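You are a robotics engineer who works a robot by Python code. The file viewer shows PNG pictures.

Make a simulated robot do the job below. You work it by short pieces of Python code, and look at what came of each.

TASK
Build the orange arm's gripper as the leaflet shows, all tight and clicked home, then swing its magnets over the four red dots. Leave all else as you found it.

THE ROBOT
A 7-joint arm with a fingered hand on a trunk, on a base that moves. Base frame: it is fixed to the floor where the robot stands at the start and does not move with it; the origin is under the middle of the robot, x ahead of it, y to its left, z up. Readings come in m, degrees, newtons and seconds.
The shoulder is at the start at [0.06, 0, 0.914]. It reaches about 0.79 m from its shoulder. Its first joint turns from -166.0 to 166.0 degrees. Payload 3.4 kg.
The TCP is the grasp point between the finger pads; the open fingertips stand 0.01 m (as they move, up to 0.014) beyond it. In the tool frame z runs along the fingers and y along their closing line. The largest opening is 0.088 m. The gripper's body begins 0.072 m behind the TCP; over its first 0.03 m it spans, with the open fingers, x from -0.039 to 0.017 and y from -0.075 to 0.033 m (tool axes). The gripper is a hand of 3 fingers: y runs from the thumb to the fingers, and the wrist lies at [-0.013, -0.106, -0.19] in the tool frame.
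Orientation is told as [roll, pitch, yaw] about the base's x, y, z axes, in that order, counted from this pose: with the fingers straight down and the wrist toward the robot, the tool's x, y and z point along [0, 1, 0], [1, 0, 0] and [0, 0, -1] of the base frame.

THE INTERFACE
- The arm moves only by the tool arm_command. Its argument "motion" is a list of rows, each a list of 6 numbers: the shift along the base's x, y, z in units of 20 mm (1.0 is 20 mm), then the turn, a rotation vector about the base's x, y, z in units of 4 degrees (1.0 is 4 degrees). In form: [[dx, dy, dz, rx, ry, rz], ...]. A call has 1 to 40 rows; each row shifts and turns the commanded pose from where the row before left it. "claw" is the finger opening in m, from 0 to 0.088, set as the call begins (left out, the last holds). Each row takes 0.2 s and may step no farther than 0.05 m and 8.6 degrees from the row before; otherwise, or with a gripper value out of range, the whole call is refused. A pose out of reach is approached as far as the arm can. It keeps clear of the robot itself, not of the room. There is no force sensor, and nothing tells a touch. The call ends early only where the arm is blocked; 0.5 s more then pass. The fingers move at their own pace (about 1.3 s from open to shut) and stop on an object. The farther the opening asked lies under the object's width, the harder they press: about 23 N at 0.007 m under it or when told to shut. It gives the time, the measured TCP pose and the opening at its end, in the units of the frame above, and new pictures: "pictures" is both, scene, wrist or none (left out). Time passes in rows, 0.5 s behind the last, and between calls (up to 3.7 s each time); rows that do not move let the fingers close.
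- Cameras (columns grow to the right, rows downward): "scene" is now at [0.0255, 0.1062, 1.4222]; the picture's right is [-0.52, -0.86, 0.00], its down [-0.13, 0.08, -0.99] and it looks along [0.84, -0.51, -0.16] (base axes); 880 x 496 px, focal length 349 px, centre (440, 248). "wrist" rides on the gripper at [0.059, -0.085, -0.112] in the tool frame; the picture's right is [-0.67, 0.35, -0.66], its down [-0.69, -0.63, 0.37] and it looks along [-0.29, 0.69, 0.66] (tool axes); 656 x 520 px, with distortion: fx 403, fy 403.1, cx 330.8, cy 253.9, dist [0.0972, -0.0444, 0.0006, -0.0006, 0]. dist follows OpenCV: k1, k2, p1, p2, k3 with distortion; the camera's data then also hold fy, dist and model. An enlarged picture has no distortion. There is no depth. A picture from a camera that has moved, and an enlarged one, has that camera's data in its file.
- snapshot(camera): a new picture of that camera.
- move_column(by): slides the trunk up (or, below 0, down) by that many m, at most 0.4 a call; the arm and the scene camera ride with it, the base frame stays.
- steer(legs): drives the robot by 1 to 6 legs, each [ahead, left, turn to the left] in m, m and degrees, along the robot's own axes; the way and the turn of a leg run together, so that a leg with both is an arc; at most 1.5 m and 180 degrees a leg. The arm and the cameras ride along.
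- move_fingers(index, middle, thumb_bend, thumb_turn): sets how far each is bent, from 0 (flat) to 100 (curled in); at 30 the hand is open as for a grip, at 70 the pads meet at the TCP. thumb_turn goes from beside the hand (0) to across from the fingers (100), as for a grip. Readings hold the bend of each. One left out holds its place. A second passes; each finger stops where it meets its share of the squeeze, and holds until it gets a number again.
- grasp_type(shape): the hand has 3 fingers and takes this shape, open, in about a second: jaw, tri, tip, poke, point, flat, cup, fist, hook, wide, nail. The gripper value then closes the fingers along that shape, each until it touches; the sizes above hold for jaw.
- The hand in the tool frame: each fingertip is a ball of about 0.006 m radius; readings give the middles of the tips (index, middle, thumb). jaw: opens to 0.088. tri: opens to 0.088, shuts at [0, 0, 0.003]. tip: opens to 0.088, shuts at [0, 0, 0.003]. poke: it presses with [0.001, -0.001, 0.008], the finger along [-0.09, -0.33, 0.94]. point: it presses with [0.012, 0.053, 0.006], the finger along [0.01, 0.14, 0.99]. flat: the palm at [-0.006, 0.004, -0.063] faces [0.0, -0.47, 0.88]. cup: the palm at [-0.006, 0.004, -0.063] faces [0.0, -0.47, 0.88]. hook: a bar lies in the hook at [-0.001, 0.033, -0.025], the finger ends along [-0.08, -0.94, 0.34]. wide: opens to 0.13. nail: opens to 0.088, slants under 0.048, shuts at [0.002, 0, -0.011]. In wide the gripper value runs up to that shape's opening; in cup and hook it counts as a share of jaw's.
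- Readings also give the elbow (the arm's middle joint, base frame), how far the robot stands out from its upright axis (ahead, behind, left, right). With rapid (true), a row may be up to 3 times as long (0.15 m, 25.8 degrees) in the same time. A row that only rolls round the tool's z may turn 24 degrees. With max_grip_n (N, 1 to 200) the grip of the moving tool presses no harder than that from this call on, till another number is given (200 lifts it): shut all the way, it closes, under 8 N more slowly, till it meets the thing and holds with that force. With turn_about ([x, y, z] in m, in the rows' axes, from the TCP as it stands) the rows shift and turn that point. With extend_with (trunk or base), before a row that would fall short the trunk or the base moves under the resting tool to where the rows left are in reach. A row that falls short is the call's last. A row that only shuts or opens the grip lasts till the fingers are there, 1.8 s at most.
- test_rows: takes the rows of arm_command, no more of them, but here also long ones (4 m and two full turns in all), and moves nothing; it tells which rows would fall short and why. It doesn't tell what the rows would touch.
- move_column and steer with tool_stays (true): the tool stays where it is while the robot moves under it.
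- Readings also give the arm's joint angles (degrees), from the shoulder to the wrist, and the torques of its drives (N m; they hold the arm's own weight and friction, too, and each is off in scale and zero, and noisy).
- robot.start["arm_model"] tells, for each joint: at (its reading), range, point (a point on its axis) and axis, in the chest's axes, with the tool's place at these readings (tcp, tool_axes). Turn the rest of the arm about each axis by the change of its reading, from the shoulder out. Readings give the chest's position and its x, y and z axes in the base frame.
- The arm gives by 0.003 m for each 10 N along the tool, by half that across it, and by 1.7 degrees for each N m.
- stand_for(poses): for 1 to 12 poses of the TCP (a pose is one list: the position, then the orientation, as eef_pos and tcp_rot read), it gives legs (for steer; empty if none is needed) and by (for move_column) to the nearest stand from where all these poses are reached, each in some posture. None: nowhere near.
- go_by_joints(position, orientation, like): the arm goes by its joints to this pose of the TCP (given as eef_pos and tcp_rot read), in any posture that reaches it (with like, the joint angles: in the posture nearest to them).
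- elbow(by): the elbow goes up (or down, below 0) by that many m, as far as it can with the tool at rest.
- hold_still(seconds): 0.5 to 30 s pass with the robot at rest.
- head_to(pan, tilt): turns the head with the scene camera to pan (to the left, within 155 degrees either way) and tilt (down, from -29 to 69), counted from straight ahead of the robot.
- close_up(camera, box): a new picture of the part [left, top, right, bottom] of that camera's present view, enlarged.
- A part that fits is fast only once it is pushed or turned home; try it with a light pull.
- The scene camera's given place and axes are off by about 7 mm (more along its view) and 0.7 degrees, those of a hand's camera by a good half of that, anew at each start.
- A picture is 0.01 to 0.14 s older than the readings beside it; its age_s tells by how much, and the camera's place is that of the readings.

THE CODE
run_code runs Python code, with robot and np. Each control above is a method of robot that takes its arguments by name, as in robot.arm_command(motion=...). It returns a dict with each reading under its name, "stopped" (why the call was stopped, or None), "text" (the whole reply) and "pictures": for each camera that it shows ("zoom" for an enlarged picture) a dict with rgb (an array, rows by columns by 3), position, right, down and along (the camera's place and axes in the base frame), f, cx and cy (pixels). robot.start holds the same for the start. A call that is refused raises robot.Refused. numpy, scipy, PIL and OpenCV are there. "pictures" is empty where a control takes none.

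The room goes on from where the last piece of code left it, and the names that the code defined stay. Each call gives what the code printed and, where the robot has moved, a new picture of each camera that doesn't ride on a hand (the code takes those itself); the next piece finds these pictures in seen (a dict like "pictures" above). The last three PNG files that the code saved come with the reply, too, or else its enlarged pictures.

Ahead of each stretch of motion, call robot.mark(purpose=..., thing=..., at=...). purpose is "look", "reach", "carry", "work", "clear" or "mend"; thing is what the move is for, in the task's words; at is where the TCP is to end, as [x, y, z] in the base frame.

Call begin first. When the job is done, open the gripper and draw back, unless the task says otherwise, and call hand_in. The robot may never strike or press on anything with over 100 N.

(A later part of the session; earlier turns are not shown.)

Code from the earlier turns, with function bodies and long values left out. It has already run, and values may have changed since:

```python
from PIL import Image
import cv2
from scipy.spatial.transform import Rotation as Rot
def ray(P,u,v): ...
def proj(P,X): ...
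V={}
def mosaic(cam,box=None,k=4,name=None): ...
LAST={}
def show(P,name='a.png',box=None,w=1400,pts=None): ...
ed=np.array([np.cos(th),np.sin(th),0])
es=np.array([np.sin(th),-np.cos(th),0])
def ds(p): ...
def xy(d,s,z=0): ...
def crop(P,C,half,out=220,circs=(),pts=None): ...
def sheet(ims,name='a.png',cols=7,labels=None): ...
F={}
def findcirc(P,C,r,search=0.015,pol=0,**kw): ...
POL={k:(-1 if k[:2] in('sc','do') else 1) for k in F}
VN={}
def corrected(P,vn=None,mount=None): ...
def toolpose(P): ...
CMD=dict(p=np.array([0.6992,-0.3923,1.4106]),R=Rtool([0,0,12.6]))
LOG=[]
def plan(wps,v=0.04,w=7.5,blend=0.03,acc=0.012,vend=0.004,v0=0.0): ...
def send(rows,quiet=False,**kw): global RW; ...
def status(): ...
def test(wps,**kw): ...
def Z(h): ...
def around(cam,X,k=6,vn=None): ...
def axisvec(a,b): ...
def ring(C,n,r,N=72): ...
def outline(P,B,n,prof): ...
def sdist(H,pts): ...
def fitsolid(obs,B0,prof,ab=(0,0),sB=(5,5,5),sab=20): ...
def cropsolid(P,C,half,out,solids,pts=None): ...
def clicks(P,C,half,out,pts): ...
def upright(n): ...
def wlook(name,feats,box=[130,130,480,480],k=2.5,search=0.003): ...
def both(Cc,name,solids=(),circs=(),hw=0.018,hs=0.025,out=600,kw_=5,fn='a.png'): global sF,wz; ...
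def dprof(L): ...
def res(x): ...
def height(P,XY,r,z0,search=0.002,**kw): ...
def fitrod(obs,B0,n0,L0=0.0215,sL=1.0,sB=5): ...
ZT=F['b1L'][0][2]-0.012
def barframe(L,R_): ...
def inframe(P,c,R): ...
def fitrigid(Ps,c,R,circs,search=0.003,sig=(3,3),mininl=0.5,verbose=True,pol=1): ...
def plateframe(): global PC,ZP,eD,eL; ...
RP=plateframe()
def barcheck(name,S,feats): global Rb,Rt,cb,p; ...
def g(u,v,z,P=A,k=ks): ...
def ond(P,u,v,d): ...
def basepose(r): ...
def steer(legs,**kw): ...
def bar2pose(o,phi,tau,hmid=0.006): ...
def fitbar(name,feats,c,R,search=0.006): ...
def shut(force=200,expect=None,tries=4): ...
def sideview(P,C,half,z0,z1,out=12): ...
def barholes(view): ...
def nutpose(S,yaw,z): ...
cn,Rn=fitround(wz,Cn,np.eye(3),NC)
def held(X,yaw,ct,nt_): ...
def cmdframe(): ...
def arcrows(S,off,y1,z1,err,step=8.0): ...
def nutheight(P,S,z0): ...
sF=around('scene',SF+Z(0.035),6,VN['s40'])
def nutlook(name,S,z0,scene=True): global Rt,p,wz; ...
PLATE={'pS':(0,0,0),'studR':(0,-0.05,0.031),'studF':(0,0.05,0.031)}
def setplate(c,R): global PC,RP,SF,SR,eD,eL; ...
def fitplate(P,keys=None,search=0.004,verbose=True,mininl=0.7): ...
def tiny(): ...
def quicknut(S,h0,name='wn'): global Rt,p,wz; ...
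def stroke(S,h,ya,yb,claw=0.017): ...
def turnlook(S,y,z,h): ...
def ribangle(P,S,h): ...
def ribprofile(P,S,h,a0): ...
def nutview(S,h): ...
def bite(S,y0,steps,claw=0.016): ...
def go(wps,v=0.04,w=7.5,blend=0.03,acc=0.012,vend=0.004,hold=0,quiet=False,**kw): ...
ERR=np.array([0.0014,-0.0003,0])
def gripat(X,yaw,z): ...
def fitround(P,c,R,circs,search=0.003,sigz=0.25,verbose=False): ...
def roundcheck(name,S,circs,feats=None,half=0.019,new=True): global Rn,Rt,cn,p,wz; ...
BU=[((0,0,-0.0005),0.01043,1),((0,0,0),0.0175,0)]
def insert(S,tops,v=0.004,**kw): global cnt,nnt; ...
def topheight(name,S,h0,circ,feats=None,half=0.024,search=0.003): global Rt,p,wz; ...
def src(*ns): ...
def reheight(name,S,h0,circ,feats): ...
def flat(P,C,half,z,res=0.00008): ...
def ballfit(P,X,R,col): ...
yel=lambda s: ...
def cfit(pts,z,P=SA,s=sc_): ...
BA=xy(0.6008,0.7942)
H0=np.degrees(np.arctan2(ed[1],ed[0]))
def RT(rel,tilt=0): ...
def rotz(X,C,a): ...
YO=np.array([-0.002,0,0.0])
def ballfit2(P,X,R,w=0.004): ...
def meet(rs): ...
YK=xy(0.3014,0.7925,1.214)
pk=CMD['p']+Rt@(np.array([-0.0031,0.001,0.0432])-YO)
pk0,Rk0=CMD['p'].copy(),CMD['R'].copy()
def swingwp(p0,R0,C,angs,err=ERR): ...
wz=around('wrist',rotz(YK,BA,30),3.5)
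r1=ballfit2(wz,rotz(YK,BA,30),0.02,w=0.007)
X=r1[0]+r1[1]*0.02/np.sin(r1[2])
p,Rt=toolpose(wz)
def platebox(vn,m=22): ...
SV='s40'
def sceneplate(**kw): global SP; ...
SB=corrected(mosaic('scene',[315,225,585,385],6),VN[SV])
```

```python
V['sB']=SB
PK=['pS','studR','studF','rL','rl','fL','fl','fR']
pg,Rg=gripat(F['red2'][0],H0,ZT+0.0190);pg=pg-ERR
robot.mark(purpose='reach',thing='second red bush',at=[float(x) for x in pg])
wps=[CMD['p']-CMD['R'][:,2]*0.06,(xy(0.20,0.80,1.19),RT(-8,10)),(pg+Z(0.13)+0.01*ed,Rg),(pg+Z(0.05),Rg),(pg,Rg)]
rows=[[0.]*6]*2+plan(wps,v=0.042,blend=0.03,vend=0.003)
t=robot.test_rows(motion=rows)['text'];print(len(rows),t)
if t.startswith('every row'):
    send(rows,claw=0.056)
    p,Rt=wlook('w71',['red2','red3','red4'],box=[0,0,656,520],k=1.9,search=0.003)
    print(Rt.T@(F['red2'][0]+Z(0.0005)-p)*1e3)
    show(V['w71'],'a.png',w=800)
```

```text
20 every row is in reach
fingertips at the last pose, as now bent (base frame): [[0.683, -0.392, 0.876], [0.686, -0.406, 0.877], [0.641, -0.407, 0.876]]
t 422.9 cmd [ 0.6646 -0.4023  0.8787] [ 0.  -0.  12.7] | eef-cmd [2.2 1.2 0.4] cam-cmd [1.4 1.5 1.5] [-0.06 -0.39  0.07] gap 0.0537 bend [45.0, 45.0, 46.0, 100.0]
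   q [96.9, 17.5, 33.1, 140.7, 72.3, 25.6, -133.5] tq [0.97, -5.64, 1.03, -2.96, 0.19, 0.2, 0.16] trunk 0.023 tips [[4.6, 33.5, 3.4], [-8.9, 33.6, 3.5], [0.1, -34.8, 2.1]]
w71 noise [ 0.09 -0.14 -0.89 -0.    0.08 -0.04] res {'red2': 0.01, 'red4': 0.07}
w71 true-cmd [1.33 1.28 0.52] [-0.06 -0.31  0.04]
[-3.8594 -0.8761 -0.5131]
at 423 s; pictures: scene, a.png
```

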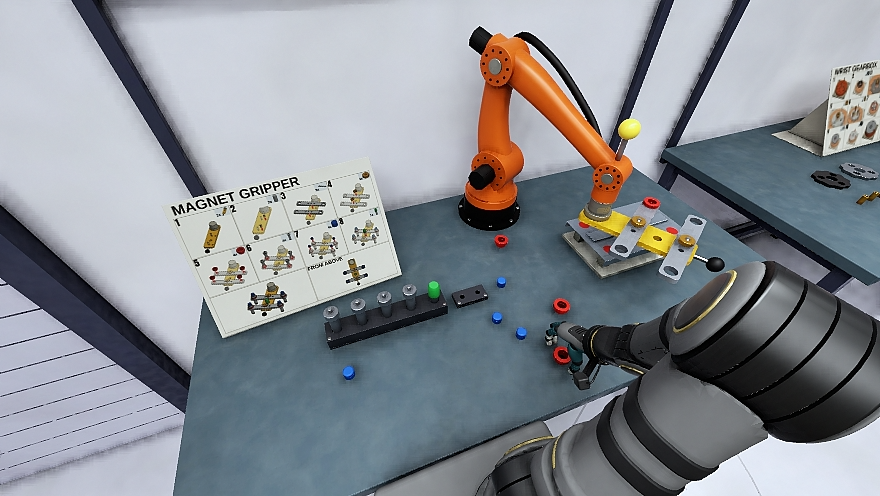

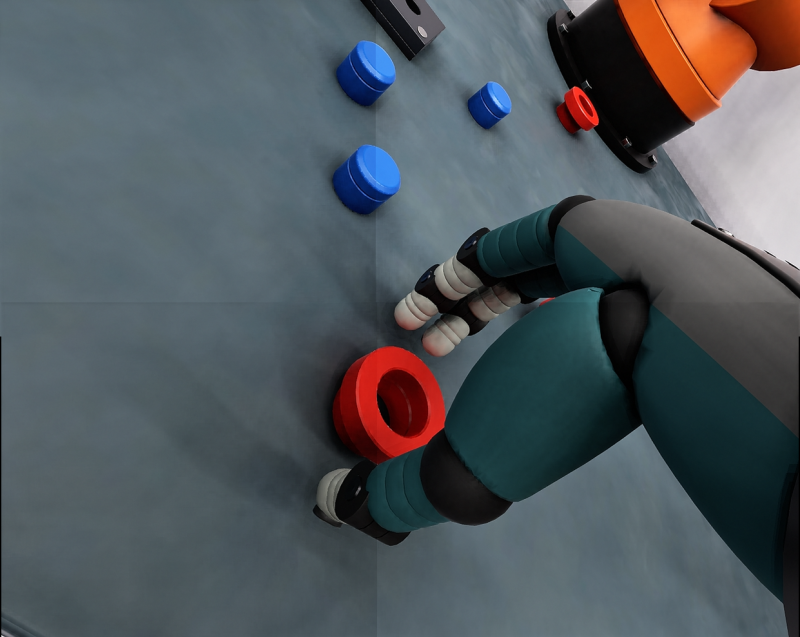

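```python
def nudge(off,target,n=3):
    d=CMD['R']@(np.array(off)-np.array(target));return [[float(x) for x in d/0.02]+[0.,0.,0.]]+[[0.]*6]*(n-1)
send(nudge(Rt.T@(F['red2'][0]+Z(0.0005)-p),[-0.0026,-0.0006,-0.001],3),claw=0.024)
if LAST['finger_gap']>0.031: send([[0.]*6]*2)
cnt=np.array([-0.0026,-0.0006,-0.001]);nnt=np.array([0,0,-1.])
HT=F['fL'][0].copy();pt,Rp=held(HT+Z(0.027),H0,cnt,nnt);pt=pt-ERR-[0,0.001,0]
robot.mark(purpose='carry',thing='second red bush',at=[float(x) for x in pt-Z(0.016)])
go([CMD['p']+Z(0.05),xy(0.125,0.79,1.06),(pt+Z(0.025),Rp),(pt,Rp)],v=0.04,vend=0.003,blend=0.02)
sceneplate(keys=PK,verbose=True,mininl=0.6)
HT=F['fL'][0].copy()
WF=['pS','studR','studF','rL','rl','fl','fR','dot1','dot2','dot3','dot4']
roundcheck('w72',HT+Z(0.027),BU,feats=WF,half=0.028)
```

```text
t 424.1 cmd [ 0.6646 -0.4036  0.8783] [ 0.  -0.  12.7] | eef-cmd [1.5 1.3 0.5] cam-cmd [3.5 1.4 1.3] [-0.07 -0.38 -0.01] gap 0.0293 bend [58.0, 56.0, 57.0, 100.0]
   q [96.8, 17.7, 33.0, 140.4, 72.1, 25.6, -133.3] tq [0.61, -5.63, 0.83, -3.03, 0.12, 0.27, 0.23] trunk 0.023 tips [[4.8, 19.9, 3.1], [-10.5, 22.2, 3.2], [0.3, -18.8, 2.1]]
t 427.3 cmd [ 0.744  -0.627   1.0376] [ 0.   0.  12.7] | eef-cmd [ 2.6 -0.3  1.9] cam-cmd [2.5 0.9 1.2] [-0.04 -0.27  0.01] gap 0.0279 bend [59.0, 57.0, 58.0, 100.0]
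   q [88.2, 38.8, 24.0, 69.4, 22.8, 63.0, -79.3] tq [1.11, -11.63, 1.94, -5.48, 0.47, -0.18, 0.18] trunk 0.023 tips [[5.8, 18.1, 2.7], [-9.2, 20.9, 3.0], [0.5, -21.4, 2.2]]
plate moved [ 0.21 -0.19  0.02] total [ 105.5 -204. ] 30.25 {'pS': 0.04, 'studR': 0.06, 'rL': 0.04, 'rl': 0.03, 'fL': 0.05, 'fl': 0.03}
w72 noise [-0.51 -0.37 -0.34  0.05 -0.   -0.03] res {'rL': 0.05, 'fR': 0.08, 'dot4': 0.2}
w72 true-cmd [1.99 0.59 0.87] [ 0.01 -0.27 -0.02]
fit inl [np.float64(0.65), np.float64(0.32)] rms 0.47 to target [ 1.16 -1.72  0.86] tilt [-0.15 -0.25] in tool [-4.55 -0.24 -0.98]
at 427 s; pictures: scene, a.png
```

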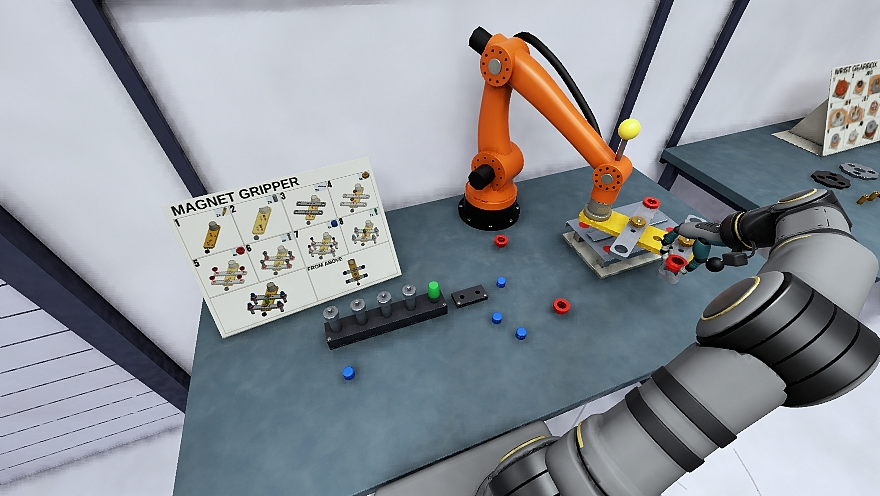

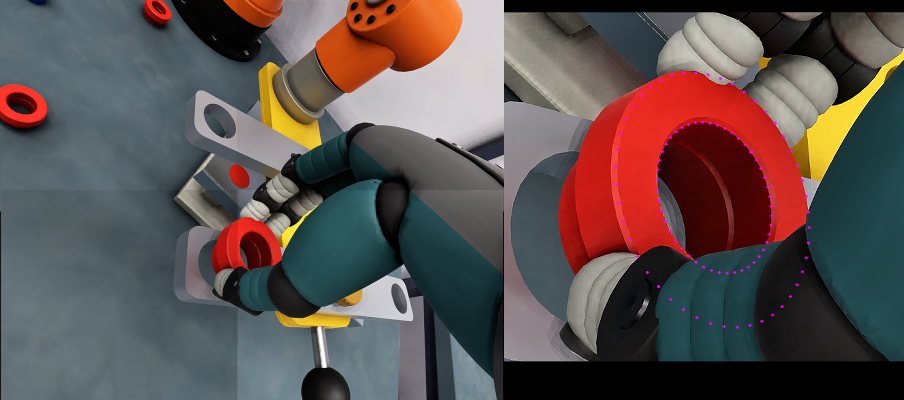

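```python
def scenecheck(C,circ,search=0.002):
    global sF
    sF=around('scene',C,6,VN[SV]);Cc,r,pol=circ
    o=findcirc(sF,C+Z(Cc[2]),r,search,pol=pol,rtol=0.04,fixr=True)
    if o is None: print('scene: not found');return
    X=meet([ray(sF,*o['uv']),ray(wz,*proj(wz,C+Z(Cc[2]))[0])])-Z(Cc[2])
    print('scene: on plane',((o['C']-Z(Cc[2])-C)*1e3).round(2),'inl',round(o['inl'],2),'meet',((X-C)*1e3).round(2));return X
X=scenecheck(cn,BU[0])
if X is not None and np.linalg.norm(X-cn)<0.0012:
    cn=(cn+X)/2
    insert(HT,[0.0235,0.0125],v=0.004)
    h=topheight('w73',HT,0.012,BU[0],feats=WF)
else: tiny()
```

```text
scene: on plane [-0.12  0.13  0.  ] inl 0.97 meet [ 0.02 -0.02 -0.1 ]
t 429.6 cmd [ 0.7428 -0.6253  1.0223] [-0.2  0.2 12.7] | eef-cmd [2.9 0.7 0.3] cam-cmd [2.4 0.7 0.6] [ 0.18 -0.35 -0.04] gap 0.0248 bend [61.0, 58.0, 58.0, 100.0]
   q [88.3, 39.1, 24.0, 71.8, 23.1, 60.5, -80.5] tq [0.56, -11.31, 1.77, -4.92, 0.47, -0.15, 0.19] trunk 0.023 tips [[4.5, 16.2, 3.1], [-10.4, 19.2, 3.6], [-1.2, -19.5, 2.2]]
w73 noise [ 0.25 -0.06 -0.24  0.04  0.02  0.03] res {'rL': 0.05, 'dot4': 0.11}
w73 true-cmd [2.67 0.72 0.26] [ 0.22 -0.33 -0.01]
top 13.99 side 0.68 r 10.06 inl 0.39 in tool [-4.5 -0.9 -3. ]
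at 430 s; pictures: scene, a.png
```

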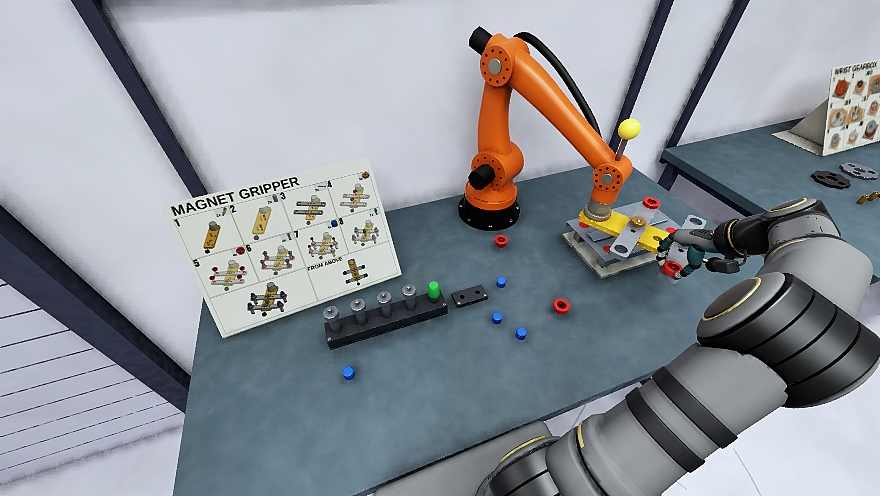

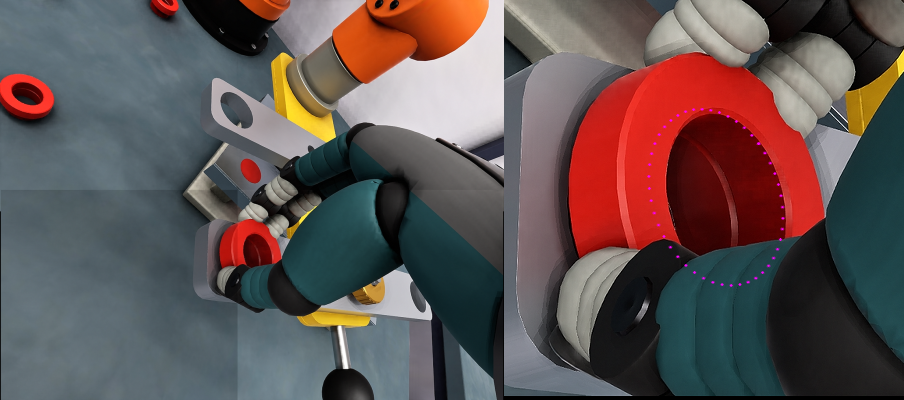

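```python
sceneplate(keys=PK,verbose=True,mininl=0.6)
sF=around('scene',HT+Z(0.012),6,VN[SV])
c1,R1=fitrigid([wz,sF],HT+Z(0.014),np.eye(3),[((0,0,-0.0005),0.01043)],search=0.003,sig=(3,12),mininl=0.3)
print((c1-HT)*1e3,np.degrees(R1[:2,2]))
Q1,Q2=inframe(wz,c1,R1),inframe(sF,c1,R1)
cs=[(np.array([0,0,-0.0005]),0.01043),(np.array([0,0,-0.0]),0.0175)]
sheet([crop(Q1,np.array([0,0,-0.004]),0.026,600,cs),crop(Q2,np.array([0,0,-0.004]),0.032,600,cs)],'a.png',2)
```

```text
plate moved [-0.07  0.17 -0.01] total [ 105.5 -203.8] 30.24 {'pS': 0.05, 'studR': 0.08, 'rL': 0.02, 'rl': 0.07, 'fl': 0.03, 'fR': 0.03}
used [(0, 0), (1, 0)] shift [ 1.44 -2.09 -2.43  3.15  3.23 -0.  ] sd [ 0.11  0.12  0.16  0.45  0.5  11.99] rms 0.72
[ 1.4429 -2.091  11.5691] [ 3.2315 -3.1471]
at 430 s; pictures: a.png
```

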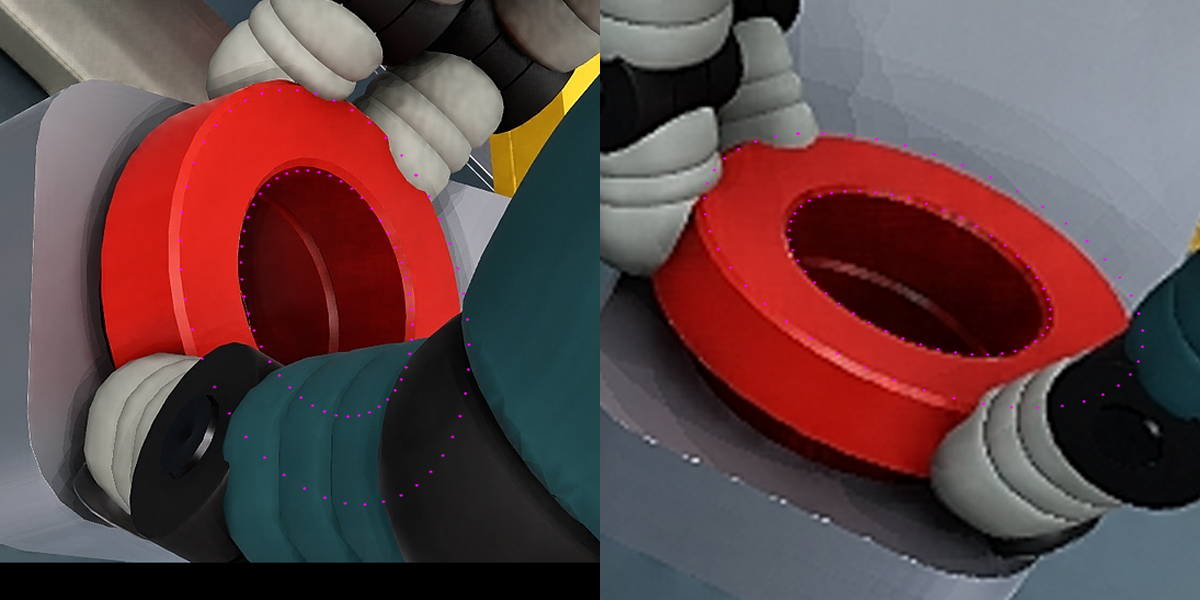

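```python
robot.mark(purpose='clear',thing='second red bush',at=[float(x) for x in CMD['p']+Z(0.012)])
send([[0.]*6,[0.]*6,[0,0,0.2,0,0,0],[0,0,0.4,0,0,0]],claw=0.054)
def bushpose(name,S,h0=0.008,feats=None):
    global p,Rt,wz,sF
    p,Rt=wlook(name,feats or WF,box=[0,0,656,520],k=1.9,search=0.0025)
    wz=around('wrist',S+Z(h0),4.2,VN.get(name));sF=around('scene',S+Z(h0),6,VN[SV])
    c1,R1=fitrigid([wz,sF],S+Z(h0),np.eye(3),[((0,0,-0.0005),0.01043)],search=0.003,sig=(3,12),mininl=0.3)
    print('top centre',((c1-S)*1e3).round(2),'tilt',np.degrees(R1[:2,2]).round(1))
    cs=[(S+Z(0.0075),0.01043),(S+Z(0.008),0.0175)]
    sheet([crop(wz,S+Z(0.004),0.026,450,cs),crop(sF,S+Z(0.004),0.032,450,cs)],'a.png',2)
bushpose('w74',HT)
```

```text
t 431.9 cmd [ 0.7428 -0.6253  1.0343] [-0.2  0.2 12.7] | eef-cmd [ 2.5  0.9 -0.7] cam-cmd [1.7 1.  0.9] [ 0.23 -0.32 -0.19] gap 0.0527 bend [46.0, 45.0, 47.0, 100.0]
   q [88.2, 38.4, 23.9, 70.7, 23.0, 62.0, -79.6] tq [0.64, -11.24, 1.38, -5.55, 0.39, -0.06, 0.22] trunk 0.023 tips [[4.2, 31.9, 3.5], [-10.0, 33.3, 4.4], [0.6, -32.3, 3.3]]
w74 noise [ 0.75 -0.08 -1.17 -0.02 -0.    0.08] res {'rL': 0.08, 'fR': 0.09, 'dot4': 0.03}
w74 true-cmd [ 2.48  1.01 -0.29] [ 0.21 -0.32 -0.11]
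used [(0, 0), (1, 0)] shift [ 0.02  0.1   1.28  0.17  0.15 -0.  ] sd [ 0.08  0.04  0.09  0.19  0.19 12.  ] rms 0.32
top centre [0.02 0.1  9.28] tilt [ 0.2 -0.2]
at 432 s; pictures: scene, a.png
```

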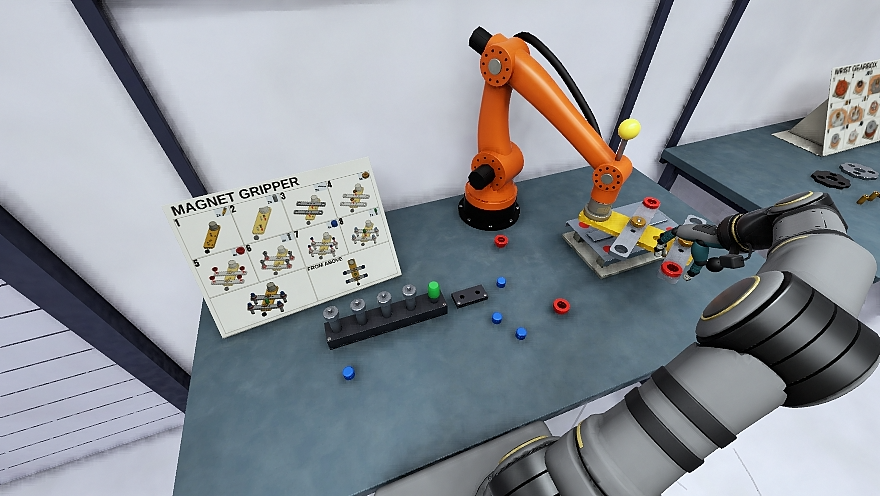

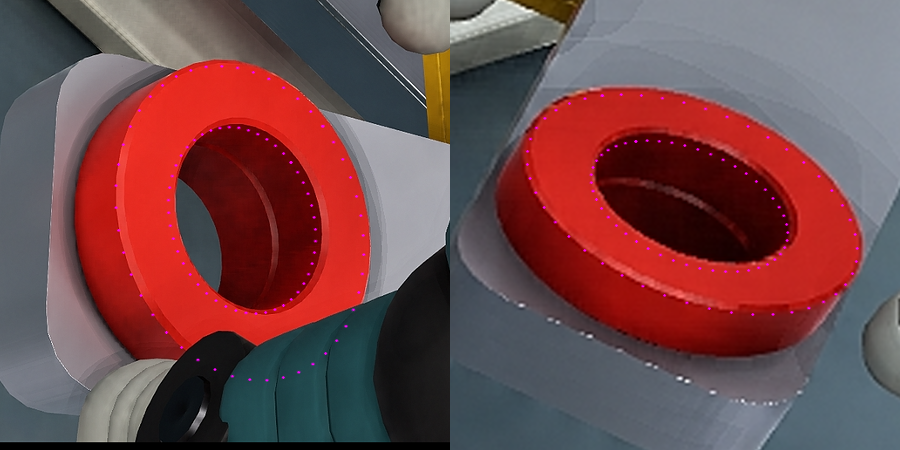

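```python
def axisheight(P,S,h0,circ,search=0.003,quiet=False):
    C,r,pol=circ;o=findcirc(P,S+Z(h0+C[2]),r,search,pol=pol,rtol=0.04)
    if o is None: print('not found');return
    oo,d=ray(P,*o['uv']);t=((S[:2]-oo[:2])@d[:2])/(d[:2]@d[:2]);X=oo+t*d;h=(X[2]-S[2]-C[2])
    if not quiet: print('top',round(h*1e3,2),'side',round(np.linalg.norm(X[:2]-S[:2])*1e3,2),'r',round(o['r']*1e3,2),'inl',round(o['inl'],2))
    return h
ims=[]
for k in('rR','fL'):
    P=around('scene',F[k][0],6,VN[SV]);axisheight(P,F[k][0],0.008,BU[0])
    ims.append(sideview(P,F[k][0],0.024,F[k][0][2]-0.022,F[k][0][2]+0.024,out=12))
P=around('scene',F['red3'][0],6,VN[SV]);S_=F['red3'][0]*[1,1,0]+Z(ZT);axisheight(P,S_,0.02,BU[0])
ims.append(sideview(P,S_,0.024,ZT+0.012-0.022,ZT+0.012+0.024,out=12))
ims=[cv2.resize(i,(576,552)) for i in ims];sheet(ims,'a.png',3)
Image.fromarray(crop(wz,HT+Z(0.004),0.024,1000)).save('b.png')
```

```text
top 9.3 side 0.36 r 10.26 inl 1.0
top 9.41 side 0.13 r 10.35 inl 0.88
top 20.06 side 0.05 r 10.35 inl 1.0
at 432 s; pictures: a.png, b.png
```

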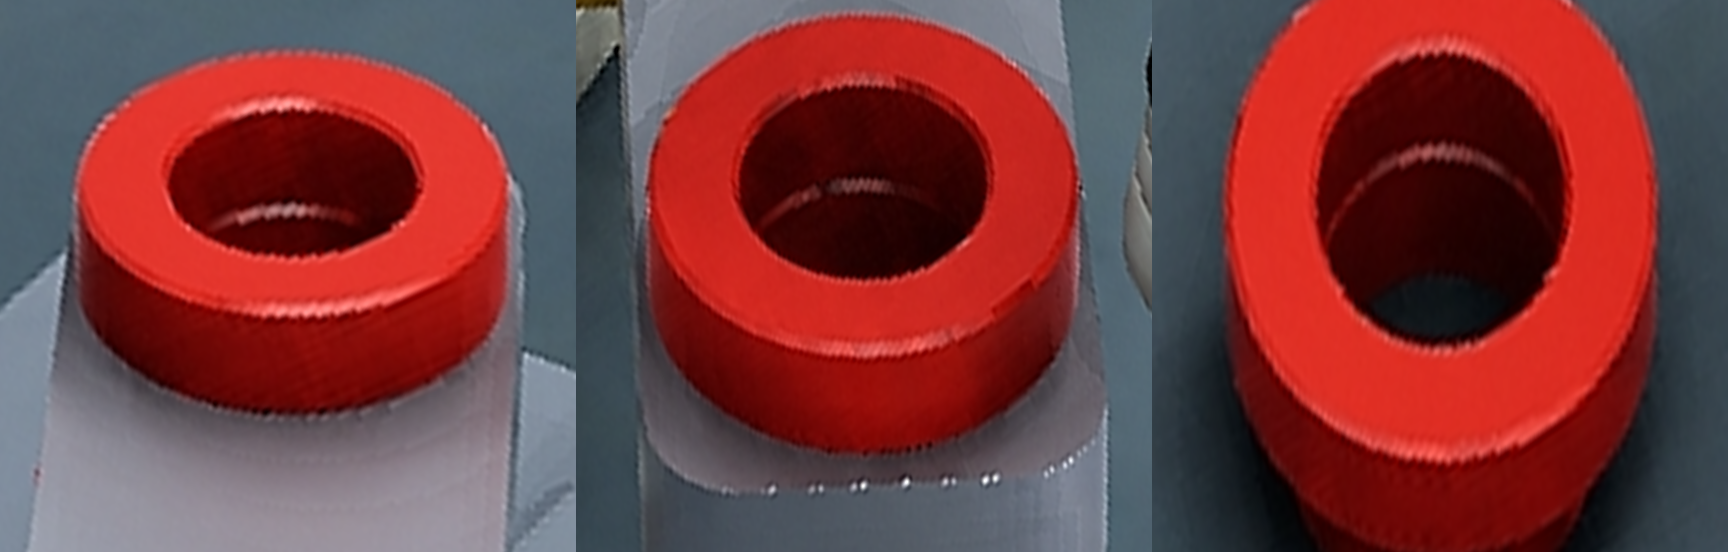

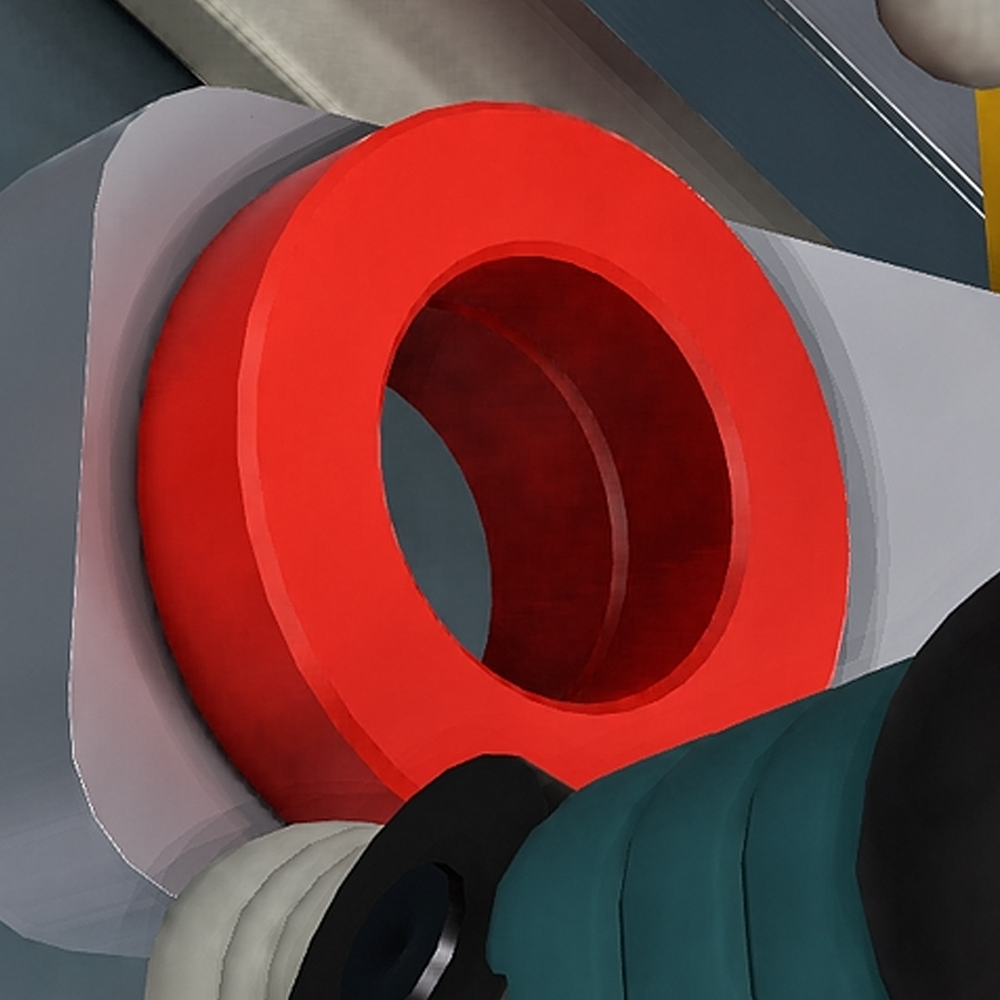

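```python
def wallprofile(P,S,r,z0,z1,half=40):
    b=np.arctan2(*(P['position']-S)[[1,0]]);a=b+np.radians(np.linspace(-half,half,161));zs=np.arange(z1,z0,-0.00002)
    X=S[None,None,:]+r*np.c_[np.cos(a),np.sin(a),0*a][None]+zs[:,None,None]*Z(1.)
    q=proj(P,X.reshape(-1,3)).reshape(len(zs),len(a),2).astype(np.float32)
    return zs,cv2.remap(P['rgb'],q[...,0],q[...,1],cv2.INTER_CUBIC)
w6=around('wrist',HT+Z(0.006),5,VN['w74'])
ims=[]
for P in (w6,sF):
    zs,im=wallprofile(P,HT,0.018,-0.003,0.012,half=85);im=cv2.resize(im,(680,im.shape[0]))
    for z in range(-2,12):
        y=int((0.012-z*1e-3)/0.00002);cv2.line(im,(0,y),(25,y),(255,255,0),1);cv2.line(im,(330,y),(350,y),(255,255,0),1);cv2.putText(im,str(z),(28,y+4),cv2.FONT_HERSHEY_SIMPLEX,0.45,(255,255,0),1)
    ims.append(im)
sheet(ims,'a.png',2)
```

```text
at 432 s; pictures: a.png
```

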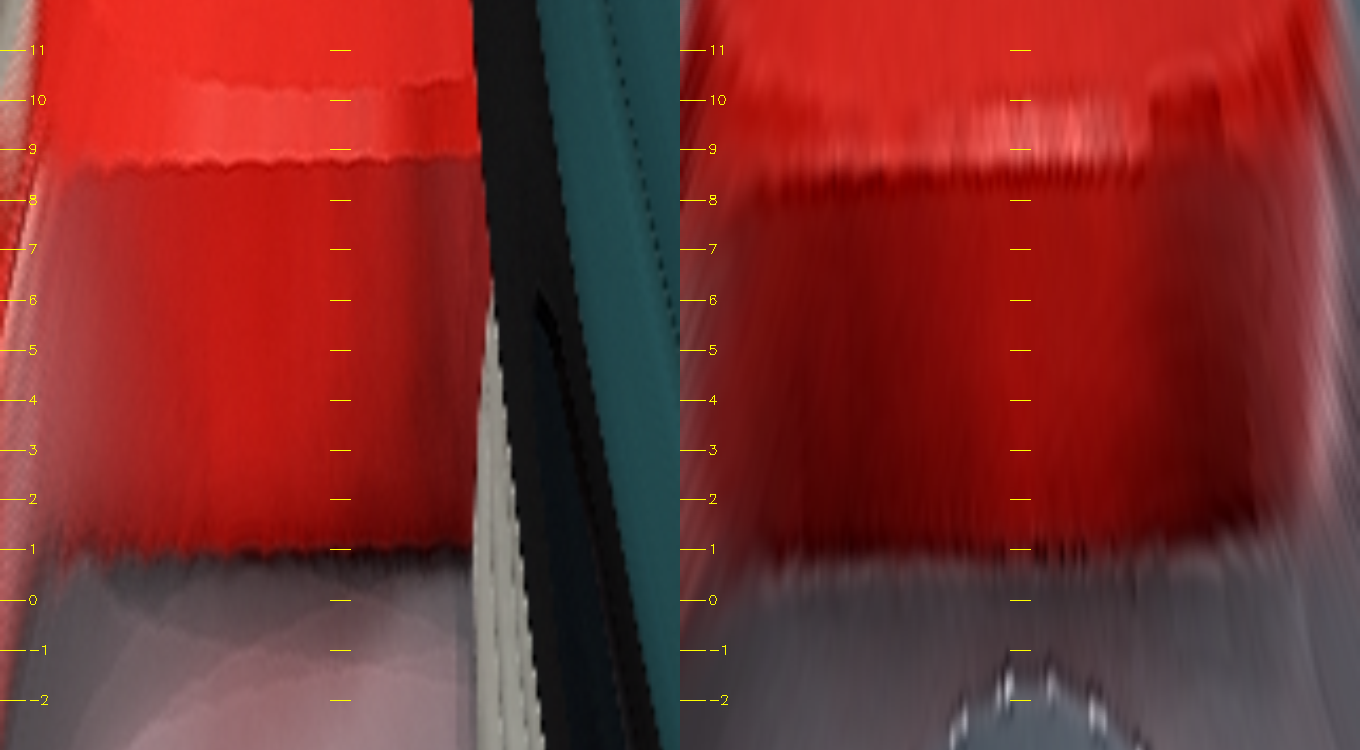

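```python
print([ds(L['rd']['elbow']).round(3).tolist() for L in LOG[-7:]])
pg,Rg=gripat(F['red3'][0],H0,ZT+0.0190);pg=pg-np.array([0.0016,0.001,0.0003])
robot.mark(purpose='reach',thing='third red bush',at=[float(x) for x in pg])
wps=[CMD['p']+Z(0.018)-0.02*es,(xy(0.165,0.80,1.045),Rg),(pg+Z(0.08),Rg),(pg,Rg)]
go(wps,v=0.04,blend=0.025,vend=0.003)
print(ds(LAST['elbow']))
p,Rt=wlook('w75',['red3','red4','dot4','dot1'],box=[0,0,656,520],k=1.9,search=0.003)
print(Rt.T@(F['red3'][0]+Z(0.0005)-p)*1e3)
show(V['w75'],'a.png',w=700)
```

```text
[[-0.097, 0.531, 1.351], [-0.072, 0.711, 1.229], [-0.113, 0.596, 1.332], [-0.114, 0.598, 1.332], [-0.1, 0.677, 1.276], [-0.1, 0.68, 1.277], [-0.101, 0.676, 1.279]]
t 434.6 cmd [ 0.7836 -0.4491  0.8784] [ 0.   0.  12.7] | eef-cmd [3.  2.1 0.7] cam-cmd [1.7 1.6 0.7] [-0.09 -0.1  -0.15] gap 0.0527 bend [46.0, 45.0, 47.0, 100.0]
   q [84.9, 37.1, 35.3, 112.3, 35.6, 19.0, -91.3] tq [1.11, -8.75, 2.39, -3.56, 0.17, -0.1, 0.17] trunk 0.023 tips [[4.2, 31.9, 3.5], [-10.0, 33.3, 4.4], [0.6, -32.3, 3.3]]
[-0.0839  0.6674  1.2883]
w75 noise [ 0.48 -0.   -0.13 -0.01  0.02 -0.  ] res {'red3': 0.01, 'red4': 0.03}
w75 true-cmd [2.18 1.57 0.52] [-0.09 -0.08 -0.15]
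[-2.737  -1.2839 -0.86  ]
at 435 s; pictures: scene, a.png
```

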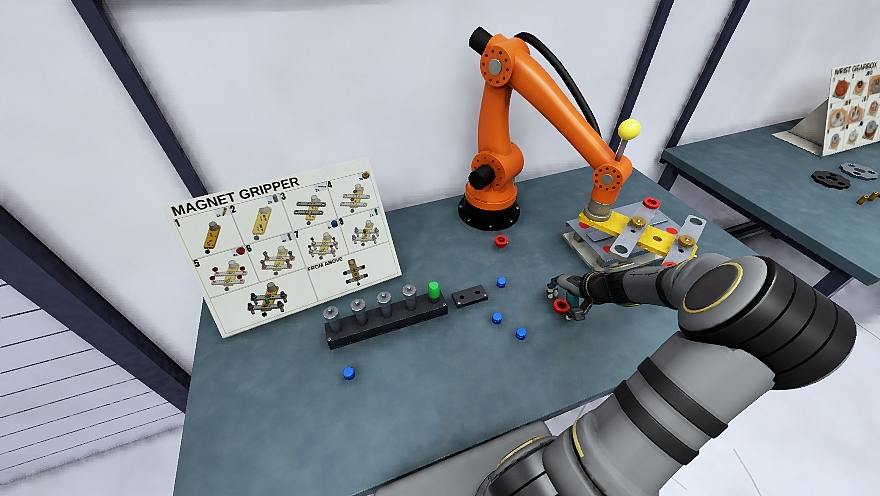

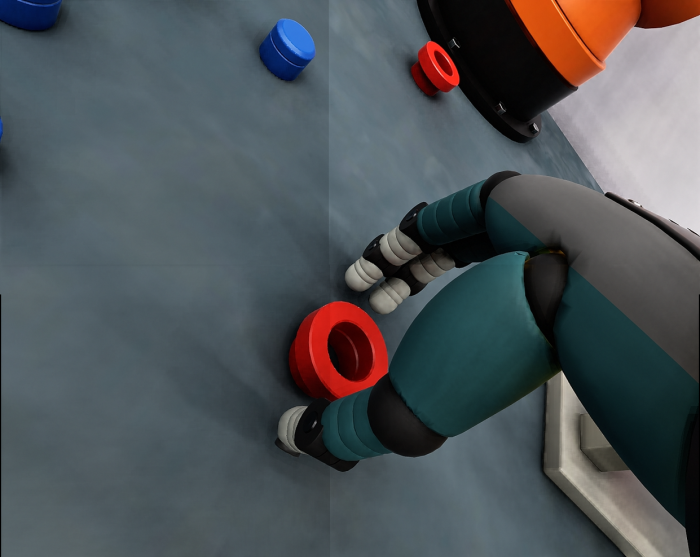

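```python
send([[0.]*6]*3,claw=0.026)
if LAST['finger_gap']>0.0315: send([[0.]*6]*2)
cnt=np.array([-0.003,-0.0006,-0.001]);nnt=np.array([0,0,-1.])
HT=F['rL'][0].copy();pt,Rp=held(HT+Z(0.028),H0,cnt,nnt);pt=pt-[0.0024,0.0008,0.0005]
robot.mark(purpose='carry',thing='third red bush',at=[float(x) for x in pt-Z(0.016)])
go([CMD['p']+Z(0.185),(pt+Z(0.028),Rp),(pt,Rp)],v=0.04,vend=0.003,blend=0.025)
PK=['pS','studR','studF','rL','rl','fl','fR']
sceneplate(keys=PK,verbose=True,mininl=0.6)
HT=F['rL'][0].copy()
WF=['pS','studR','studF','rl','fl','fR','dot1','dot2','dot3','dot4','red4']
roundcheck('w76',HT+Z(0.028),BU,feats=WF,half=0.028)
X=scenecheck(cn,BU[0])
```

```text
t 436.6 cmd [ 0.7836 -0.4491  0.8784] [ 0.   0.  12.7] | eef-cmd [2.9 2.2 0.9] cam-cmd [1.6 1.7 0.8] [-0.11 -0.09 -0.15] gap 0.0284 bend [58.0, 57.0, 56.0, 100.0]
   q [84.9, 37.0, 35.3, 112.4, 35.6, 19.0, -91.3] tq [0.91, -8.92, 2.11, -3.98, 0.14, -0.02, 0.19] trunk 0.023 tips [[5.0, 18.9, 3.4], [-8.9, 19.9, 3.0], [1.1, -23.3, 4.0]]
t 439.4 cmd [ 0.8156 -0.5604  1.0381] [ 0.   0.  12.7] | eef-cmd [3.4 1.3 0.1] cam-cmd [2.9 1.  0.9] [-0.08 -0.16 -0.17] gap 0.0281 bend [58.0, 57.0, 56.0, 100.0]
   q [78.4, 35.7, 25.3, 74.7, 21.2, 54.4, -69.6] tq [0.18, -10.74, 1.35, -5.67, 0.28, -0.19, 0.21] trunk 0.023 tips [[5.0, 18.9, 3.4], [-8.5, 19.7, 4.6], [-0.4, -22.0, 2.1]]
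plate moved [-0.07 -0.07  0.02] total [ 105.4 -203.9] 30.26 {'pS': 0.03, 'studF': 0.05, 'rl': 0.04, 'fl': 0.05}
w76 noise [-0.61  0.42 -0.25  0.03  0.03  0.02] res {'pS': 0.01, 'red4': 0.03}
w76 true-cmd [2.23 1.52 0.56] [-0.05 -0.13 -0.15]
fit inl [np.float64(0.48), np.float64(0.35)] rms 0.76 to target [-0.06  0.46  0.16] tilt [1.35 0.68] in tool [-3.34 -0.67 -1.09]
scene: on plane [ 0.13 -0.75  0.  ] inl 0.79 meet [-1.24  0.53  1.4 ]
at 439 s; pictures: scene, a.png
```

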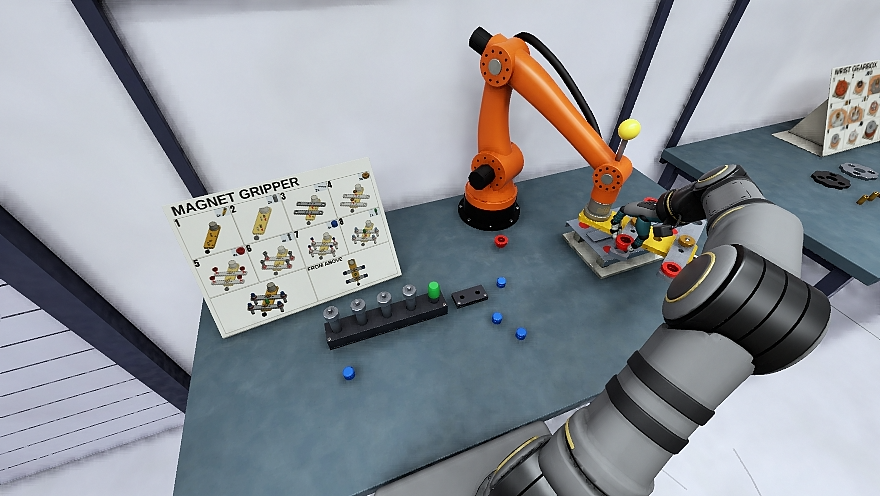

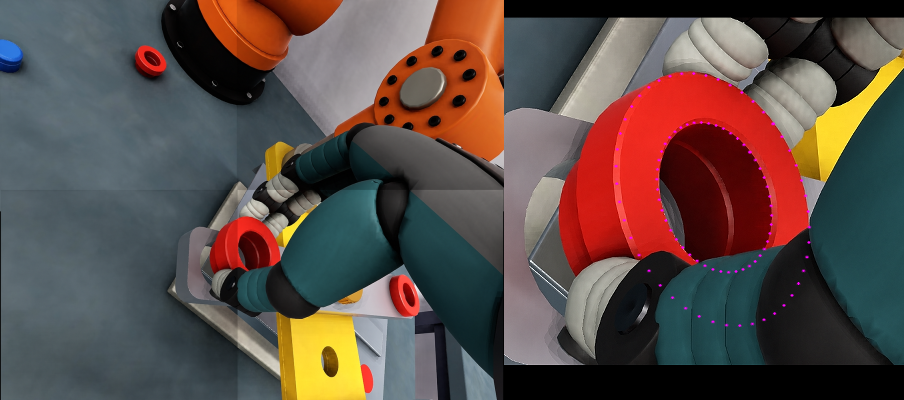

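```python
def joint(c0,R0,circs,sig=(2,4),half=0.024,dz=-0.004):
    global sF
    sF=around('scene',c0,6,VN[SV])
    c1,R1=fitrigid([wz,sF],c0,R0,circs,search=0.002,sig=sig,mininl=0.3)
    print('to hole',((c1-HT)*1e3).round(2),'tilt',np.degrees(R1[:2,2]).round(1),'in tool',(Rt.T@(c1-p)*1e3).round(2))
    cs=[(np.array(C),r) for C,r in circs]+[(np.zeros(3),0.0174)]
    sheet([crop(inframe(P,c1,R1),Z(dz),half,500,cs) for P in (wz,sF)],'a.png',2)
    return c1,R1
c1,R1=joint(cn+Z(0.0005),Rn,[((0,0,-0.0005),0.0104)])
```

```text
used [(0, 0), (1, 0)] shift [-0.94  0.23  0.65  1.06 -0.13 -0.02] sd [0.11 0.07 0.13 0.24 0.19 4.  ] rms 0.51
to hole [-1.01  0.69 29.31] tilt [ 1.2 -0.4] in tool [-2.91 -1.54 -2.24]
at 439 s; pictures: a.png
```

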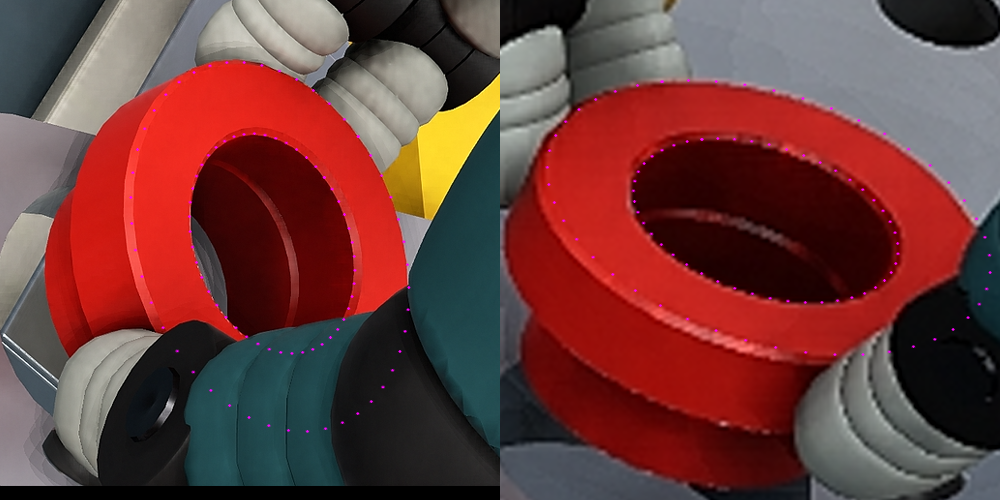

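```python
cn=0.75*c1+0.25*cn;Rn=R1
insert(HT,[0.0245,0.0135],v=0.004)
sF=around('scene',HT+Z(0.013),6,VN[SV]);h=axisheight(sF,HT,0.0135,BU[0])
Image.fromarray(crop(sF,HT+Z(0.008),0.03,400)).save('b.png')
if h is not None and abs(h-0.0135)<0.0025:
    robot.mark(purpose='clear',thing='third red bush',at=[float(x) for x in CMD['p']+Z(0.012)])
    send([[0.]*6,[0.]*6,[0,0,0.2,0,0,0],[0,0,0.4,0,0,0]],claw=0.054)
    bushpose('w77',HT,0.009)
```

```text
t 440.9 cmd [ 0.8164 -0.5611  1.0226] [-0.6 -1.1 12.7] | eef-cmd [ 1.9  1.  -0.1] cam-cmd [0.9 2.4 0.5] [ 0.24  0.07 -0.08] gap 0.028 bend [60.0, 60.0, 55.0, 100.0]
   q [79.5, 36.4, 25.9, 77.1, 22.5, 51.3, -72.2] tq [-0.36, -10.56, 1.92, -5.87, 0.47, -0.86, 0.19] trunk 0.023 tips [[5.0, 17.6, 2.5], [-8.9, 16.7, 2.9], [0.9, -21.8, 2.3]]
top 12.81 side 1.16 r 10.02 inl 0.52
t 443.3 cmd [ 0.8164 -0.5611  1.0346] [-0.6 -1.1 12.7] | eef-cmd [ 2.1  1.6 -0.4] cam-cmd [2.3 1.2 1. ] [ 0.16 -0.03 -0.12] gap 0.054 bend [46.0, 46.0, 45.0, 99.0]
   q [79.1, 35.6, 25.8, 75.9, 22.3, 52.9, -71.1] tq [1.25, -11.04, 1.87, -5.09, 0.43, -0.29, 0.17] trunk 0.023 tips [[4.8, 32.1, 3.0], [-8.8, 32.9, 2.7], [0.6, -33.9, 2.9]]
w77 noise [ 0.13  0.37 -0.94  0.01  0.03 -0.  ] res {'pS': 0.02, 'red4': 0.02}
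w77 true-cmd [ 2.36  1.55 -0.02] [ 0.17 -0.   -0.12]
used [(0, 0), (1, 0)] shift [-4.91  3.12  4.05 -0.13 -5.57  0.  ] sd [ 0.11  0.05  0.13  0.68  0.31 11.99] rms 1.0
top centre [-4.91  3.12 13.05] tilt [-5.6  0.1]
at 443 s; pictures: scene, b.png, a.png
```

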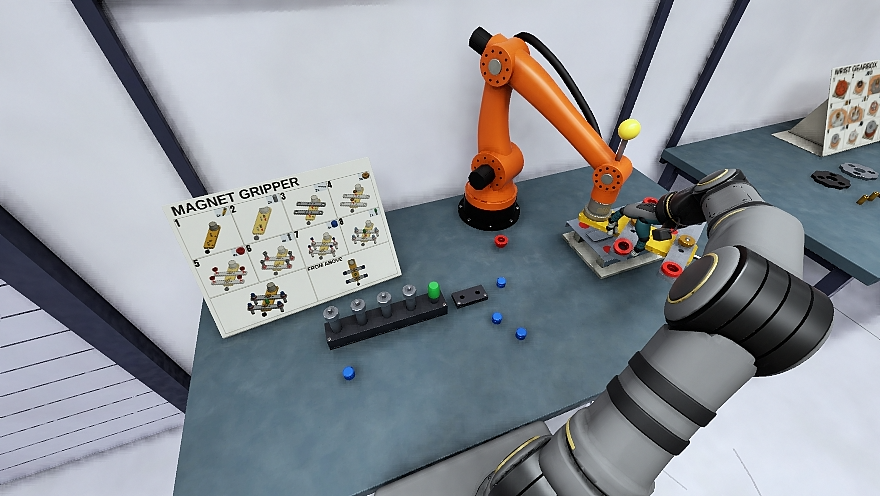

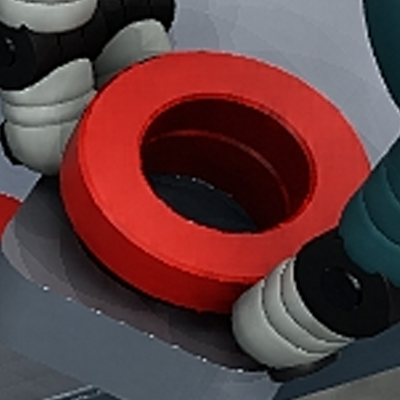

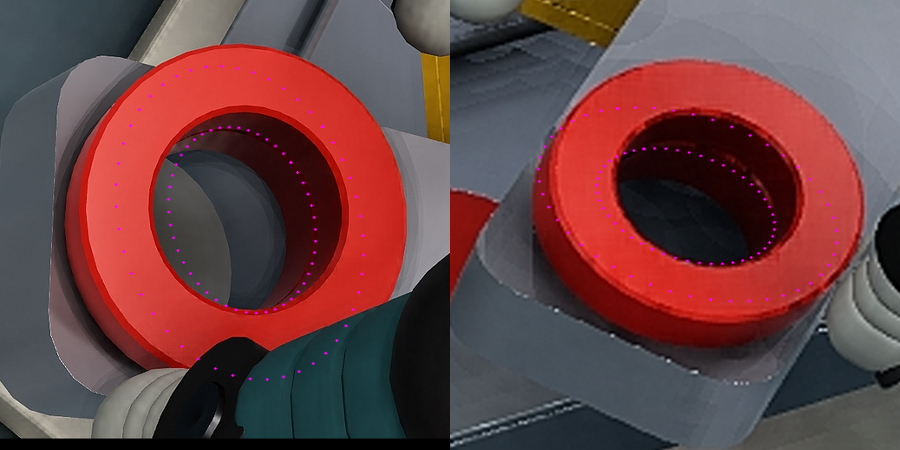

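```python
best=[]
for tl in (15,22):
  for az in (120,150,180):
    n0=np.array([np.sin(np.radians(tl))*np.cos(np.radians(az)),np.sin(np.radians(tl))*np.sin(np.radians(az)),np.cos(np.radians(tl))])
    try:
        c1,R1=fitrigid([wz,sF],HT+[-0.004,0.003,0.0145],upright(n0).T,[((0,0,-0.0006),0.0104),((0,0,0),0.0174)],search=0.003,sig=(4,15),mininl=0.25,pol=0)
        c1,R1=fitrigid([wz,sF],c1,R1,[((0,0,-0.0006),0.0104)],search=0.001,sig=(4,15),mininl=0.3,pol=1)
        print(tl,az,((c1-HT)*1e3).round(1),np.degrees(R1[:2,2]).round(1));best.append((c1,R1))
    except Exception as e: print(e)
c1,R1=best[-2]
cs=[(np.array([0,0,-0.0006]),0.0104),(np.zeros(3),0.0174),(np.array([0,0,-0.0084]),0.018,(0,255,0)),(np.array([0,0,-0.0205]),0.0104,(0,255,255))]
sheet([crop(inframe(P,c1,R1),Z(-0.005),0.028,650,cs) for P in (wz,sF)],'a.png',2)
```

```text
used [(0, 0), (0, 1), (1, 0), (1, 1)] shift [ -1.97   0.65   2.15  -1.19 -10.01   1.83] sd [ 0.09  0.05  0.11  3.33  3.56 14.54] rms 1.01
used [(0, 0), (1, 0)] shift [-0.68  0.24  0.66 -0.53  0.72 -0.35] sd [ 0.11  0.06  0.14  4.46  3.67 13.87] rms 0.9
15 120 [-6.6  3.9 17.3] [-16.6  14.2]
used [(0, 0), (0, 1), (1, 0), (1, 1)] shift [-1.43  0.15  1.61 -4.21 -5.15 -0.29] sd [ 0.09  0.05  0.11  4.04  2.51 14.33] rms 0.94
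used [(0, 0), (1, 0)] shift [-0.67  0.26  0.72 -0.55 -0.64 -0.05] sd [ 0.11  0.06  0.13  4.73  3.11 13.91] rms 0.72
15 150 [-6.1  3.4 16.8] [-18.3  12. ]
used [(0, 0), (0, 1), (1, 0), (1, 1)] shift [-0.61  0.32 -0.44 -2.49 -1.83 -0.67] sd [ 0.17  0.07  0.21  4.14  0.57 14.46] rms 1.32
used [(0, 0), (1, 0)] shift [-1.91  0.45  3.14 -5.03 -3.21 -1.29] sd [ 0.12  0.06  0.14  4.81  1.48 14.35] rms 1.0
15 180 [-6.5  3.8 17.2] [-19.5   7.7]
used [(0, 0), (0, 1), (1, 0), (1, 1)] shift [-1.56  0.27  1.73  6.14 -6.02  3.17] sd [ 0.09  0.05  0.11  3.84  4.21 14.59] rms 0.98
used [(0, 0), (1, 0)] shift [-0.51  0.12  0.56  0.14 -1.13  0.33] sd [ 0.11  0.05  0.13  4.67  3.17 13.92] rms 0.71
22 120 [-6.1  3.4 16.8] [-18.3  11.9]
used [(0, 0), (0, 1), (1, 0), (1, 1)] shift [-2.04  0.56  1.99 -2.7  -0.07 -0.95] sd [ 0.09  0.05  0.11  4.88  3.2  13.9 ] rms 0.94
used [(0, 0), (1, 0)] shift [-0.61  0.29  0.76 -0.89  1.06 -0.66] sd [ 0.12  0.06  0.14  4.71  3.72 13.79] rms 0.92
22 150 [-6.7  3.8 17.2] [-17.3  14.6]
used [(0, 0), (0, 1), (1, 0), (1, 1)] shift [-1.96  0.59  2.12 -9.04 -0.03 -3.2 ] sd [ 0.09  0.04  0.1   5.94  1.37 14.66] rms 1.02
used [(0, 0), (1, 0)] shift [-0.56  0.32  0.86 -2.69 -0.93 -0.9 ] sd [ 0.11  0.05  0.12  5.72  2.94 13.68] rms 0.6
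22 180 [-6.5  3.9 17.5] [-21.9  12.3]
at 443 s; pictures: a.png
```

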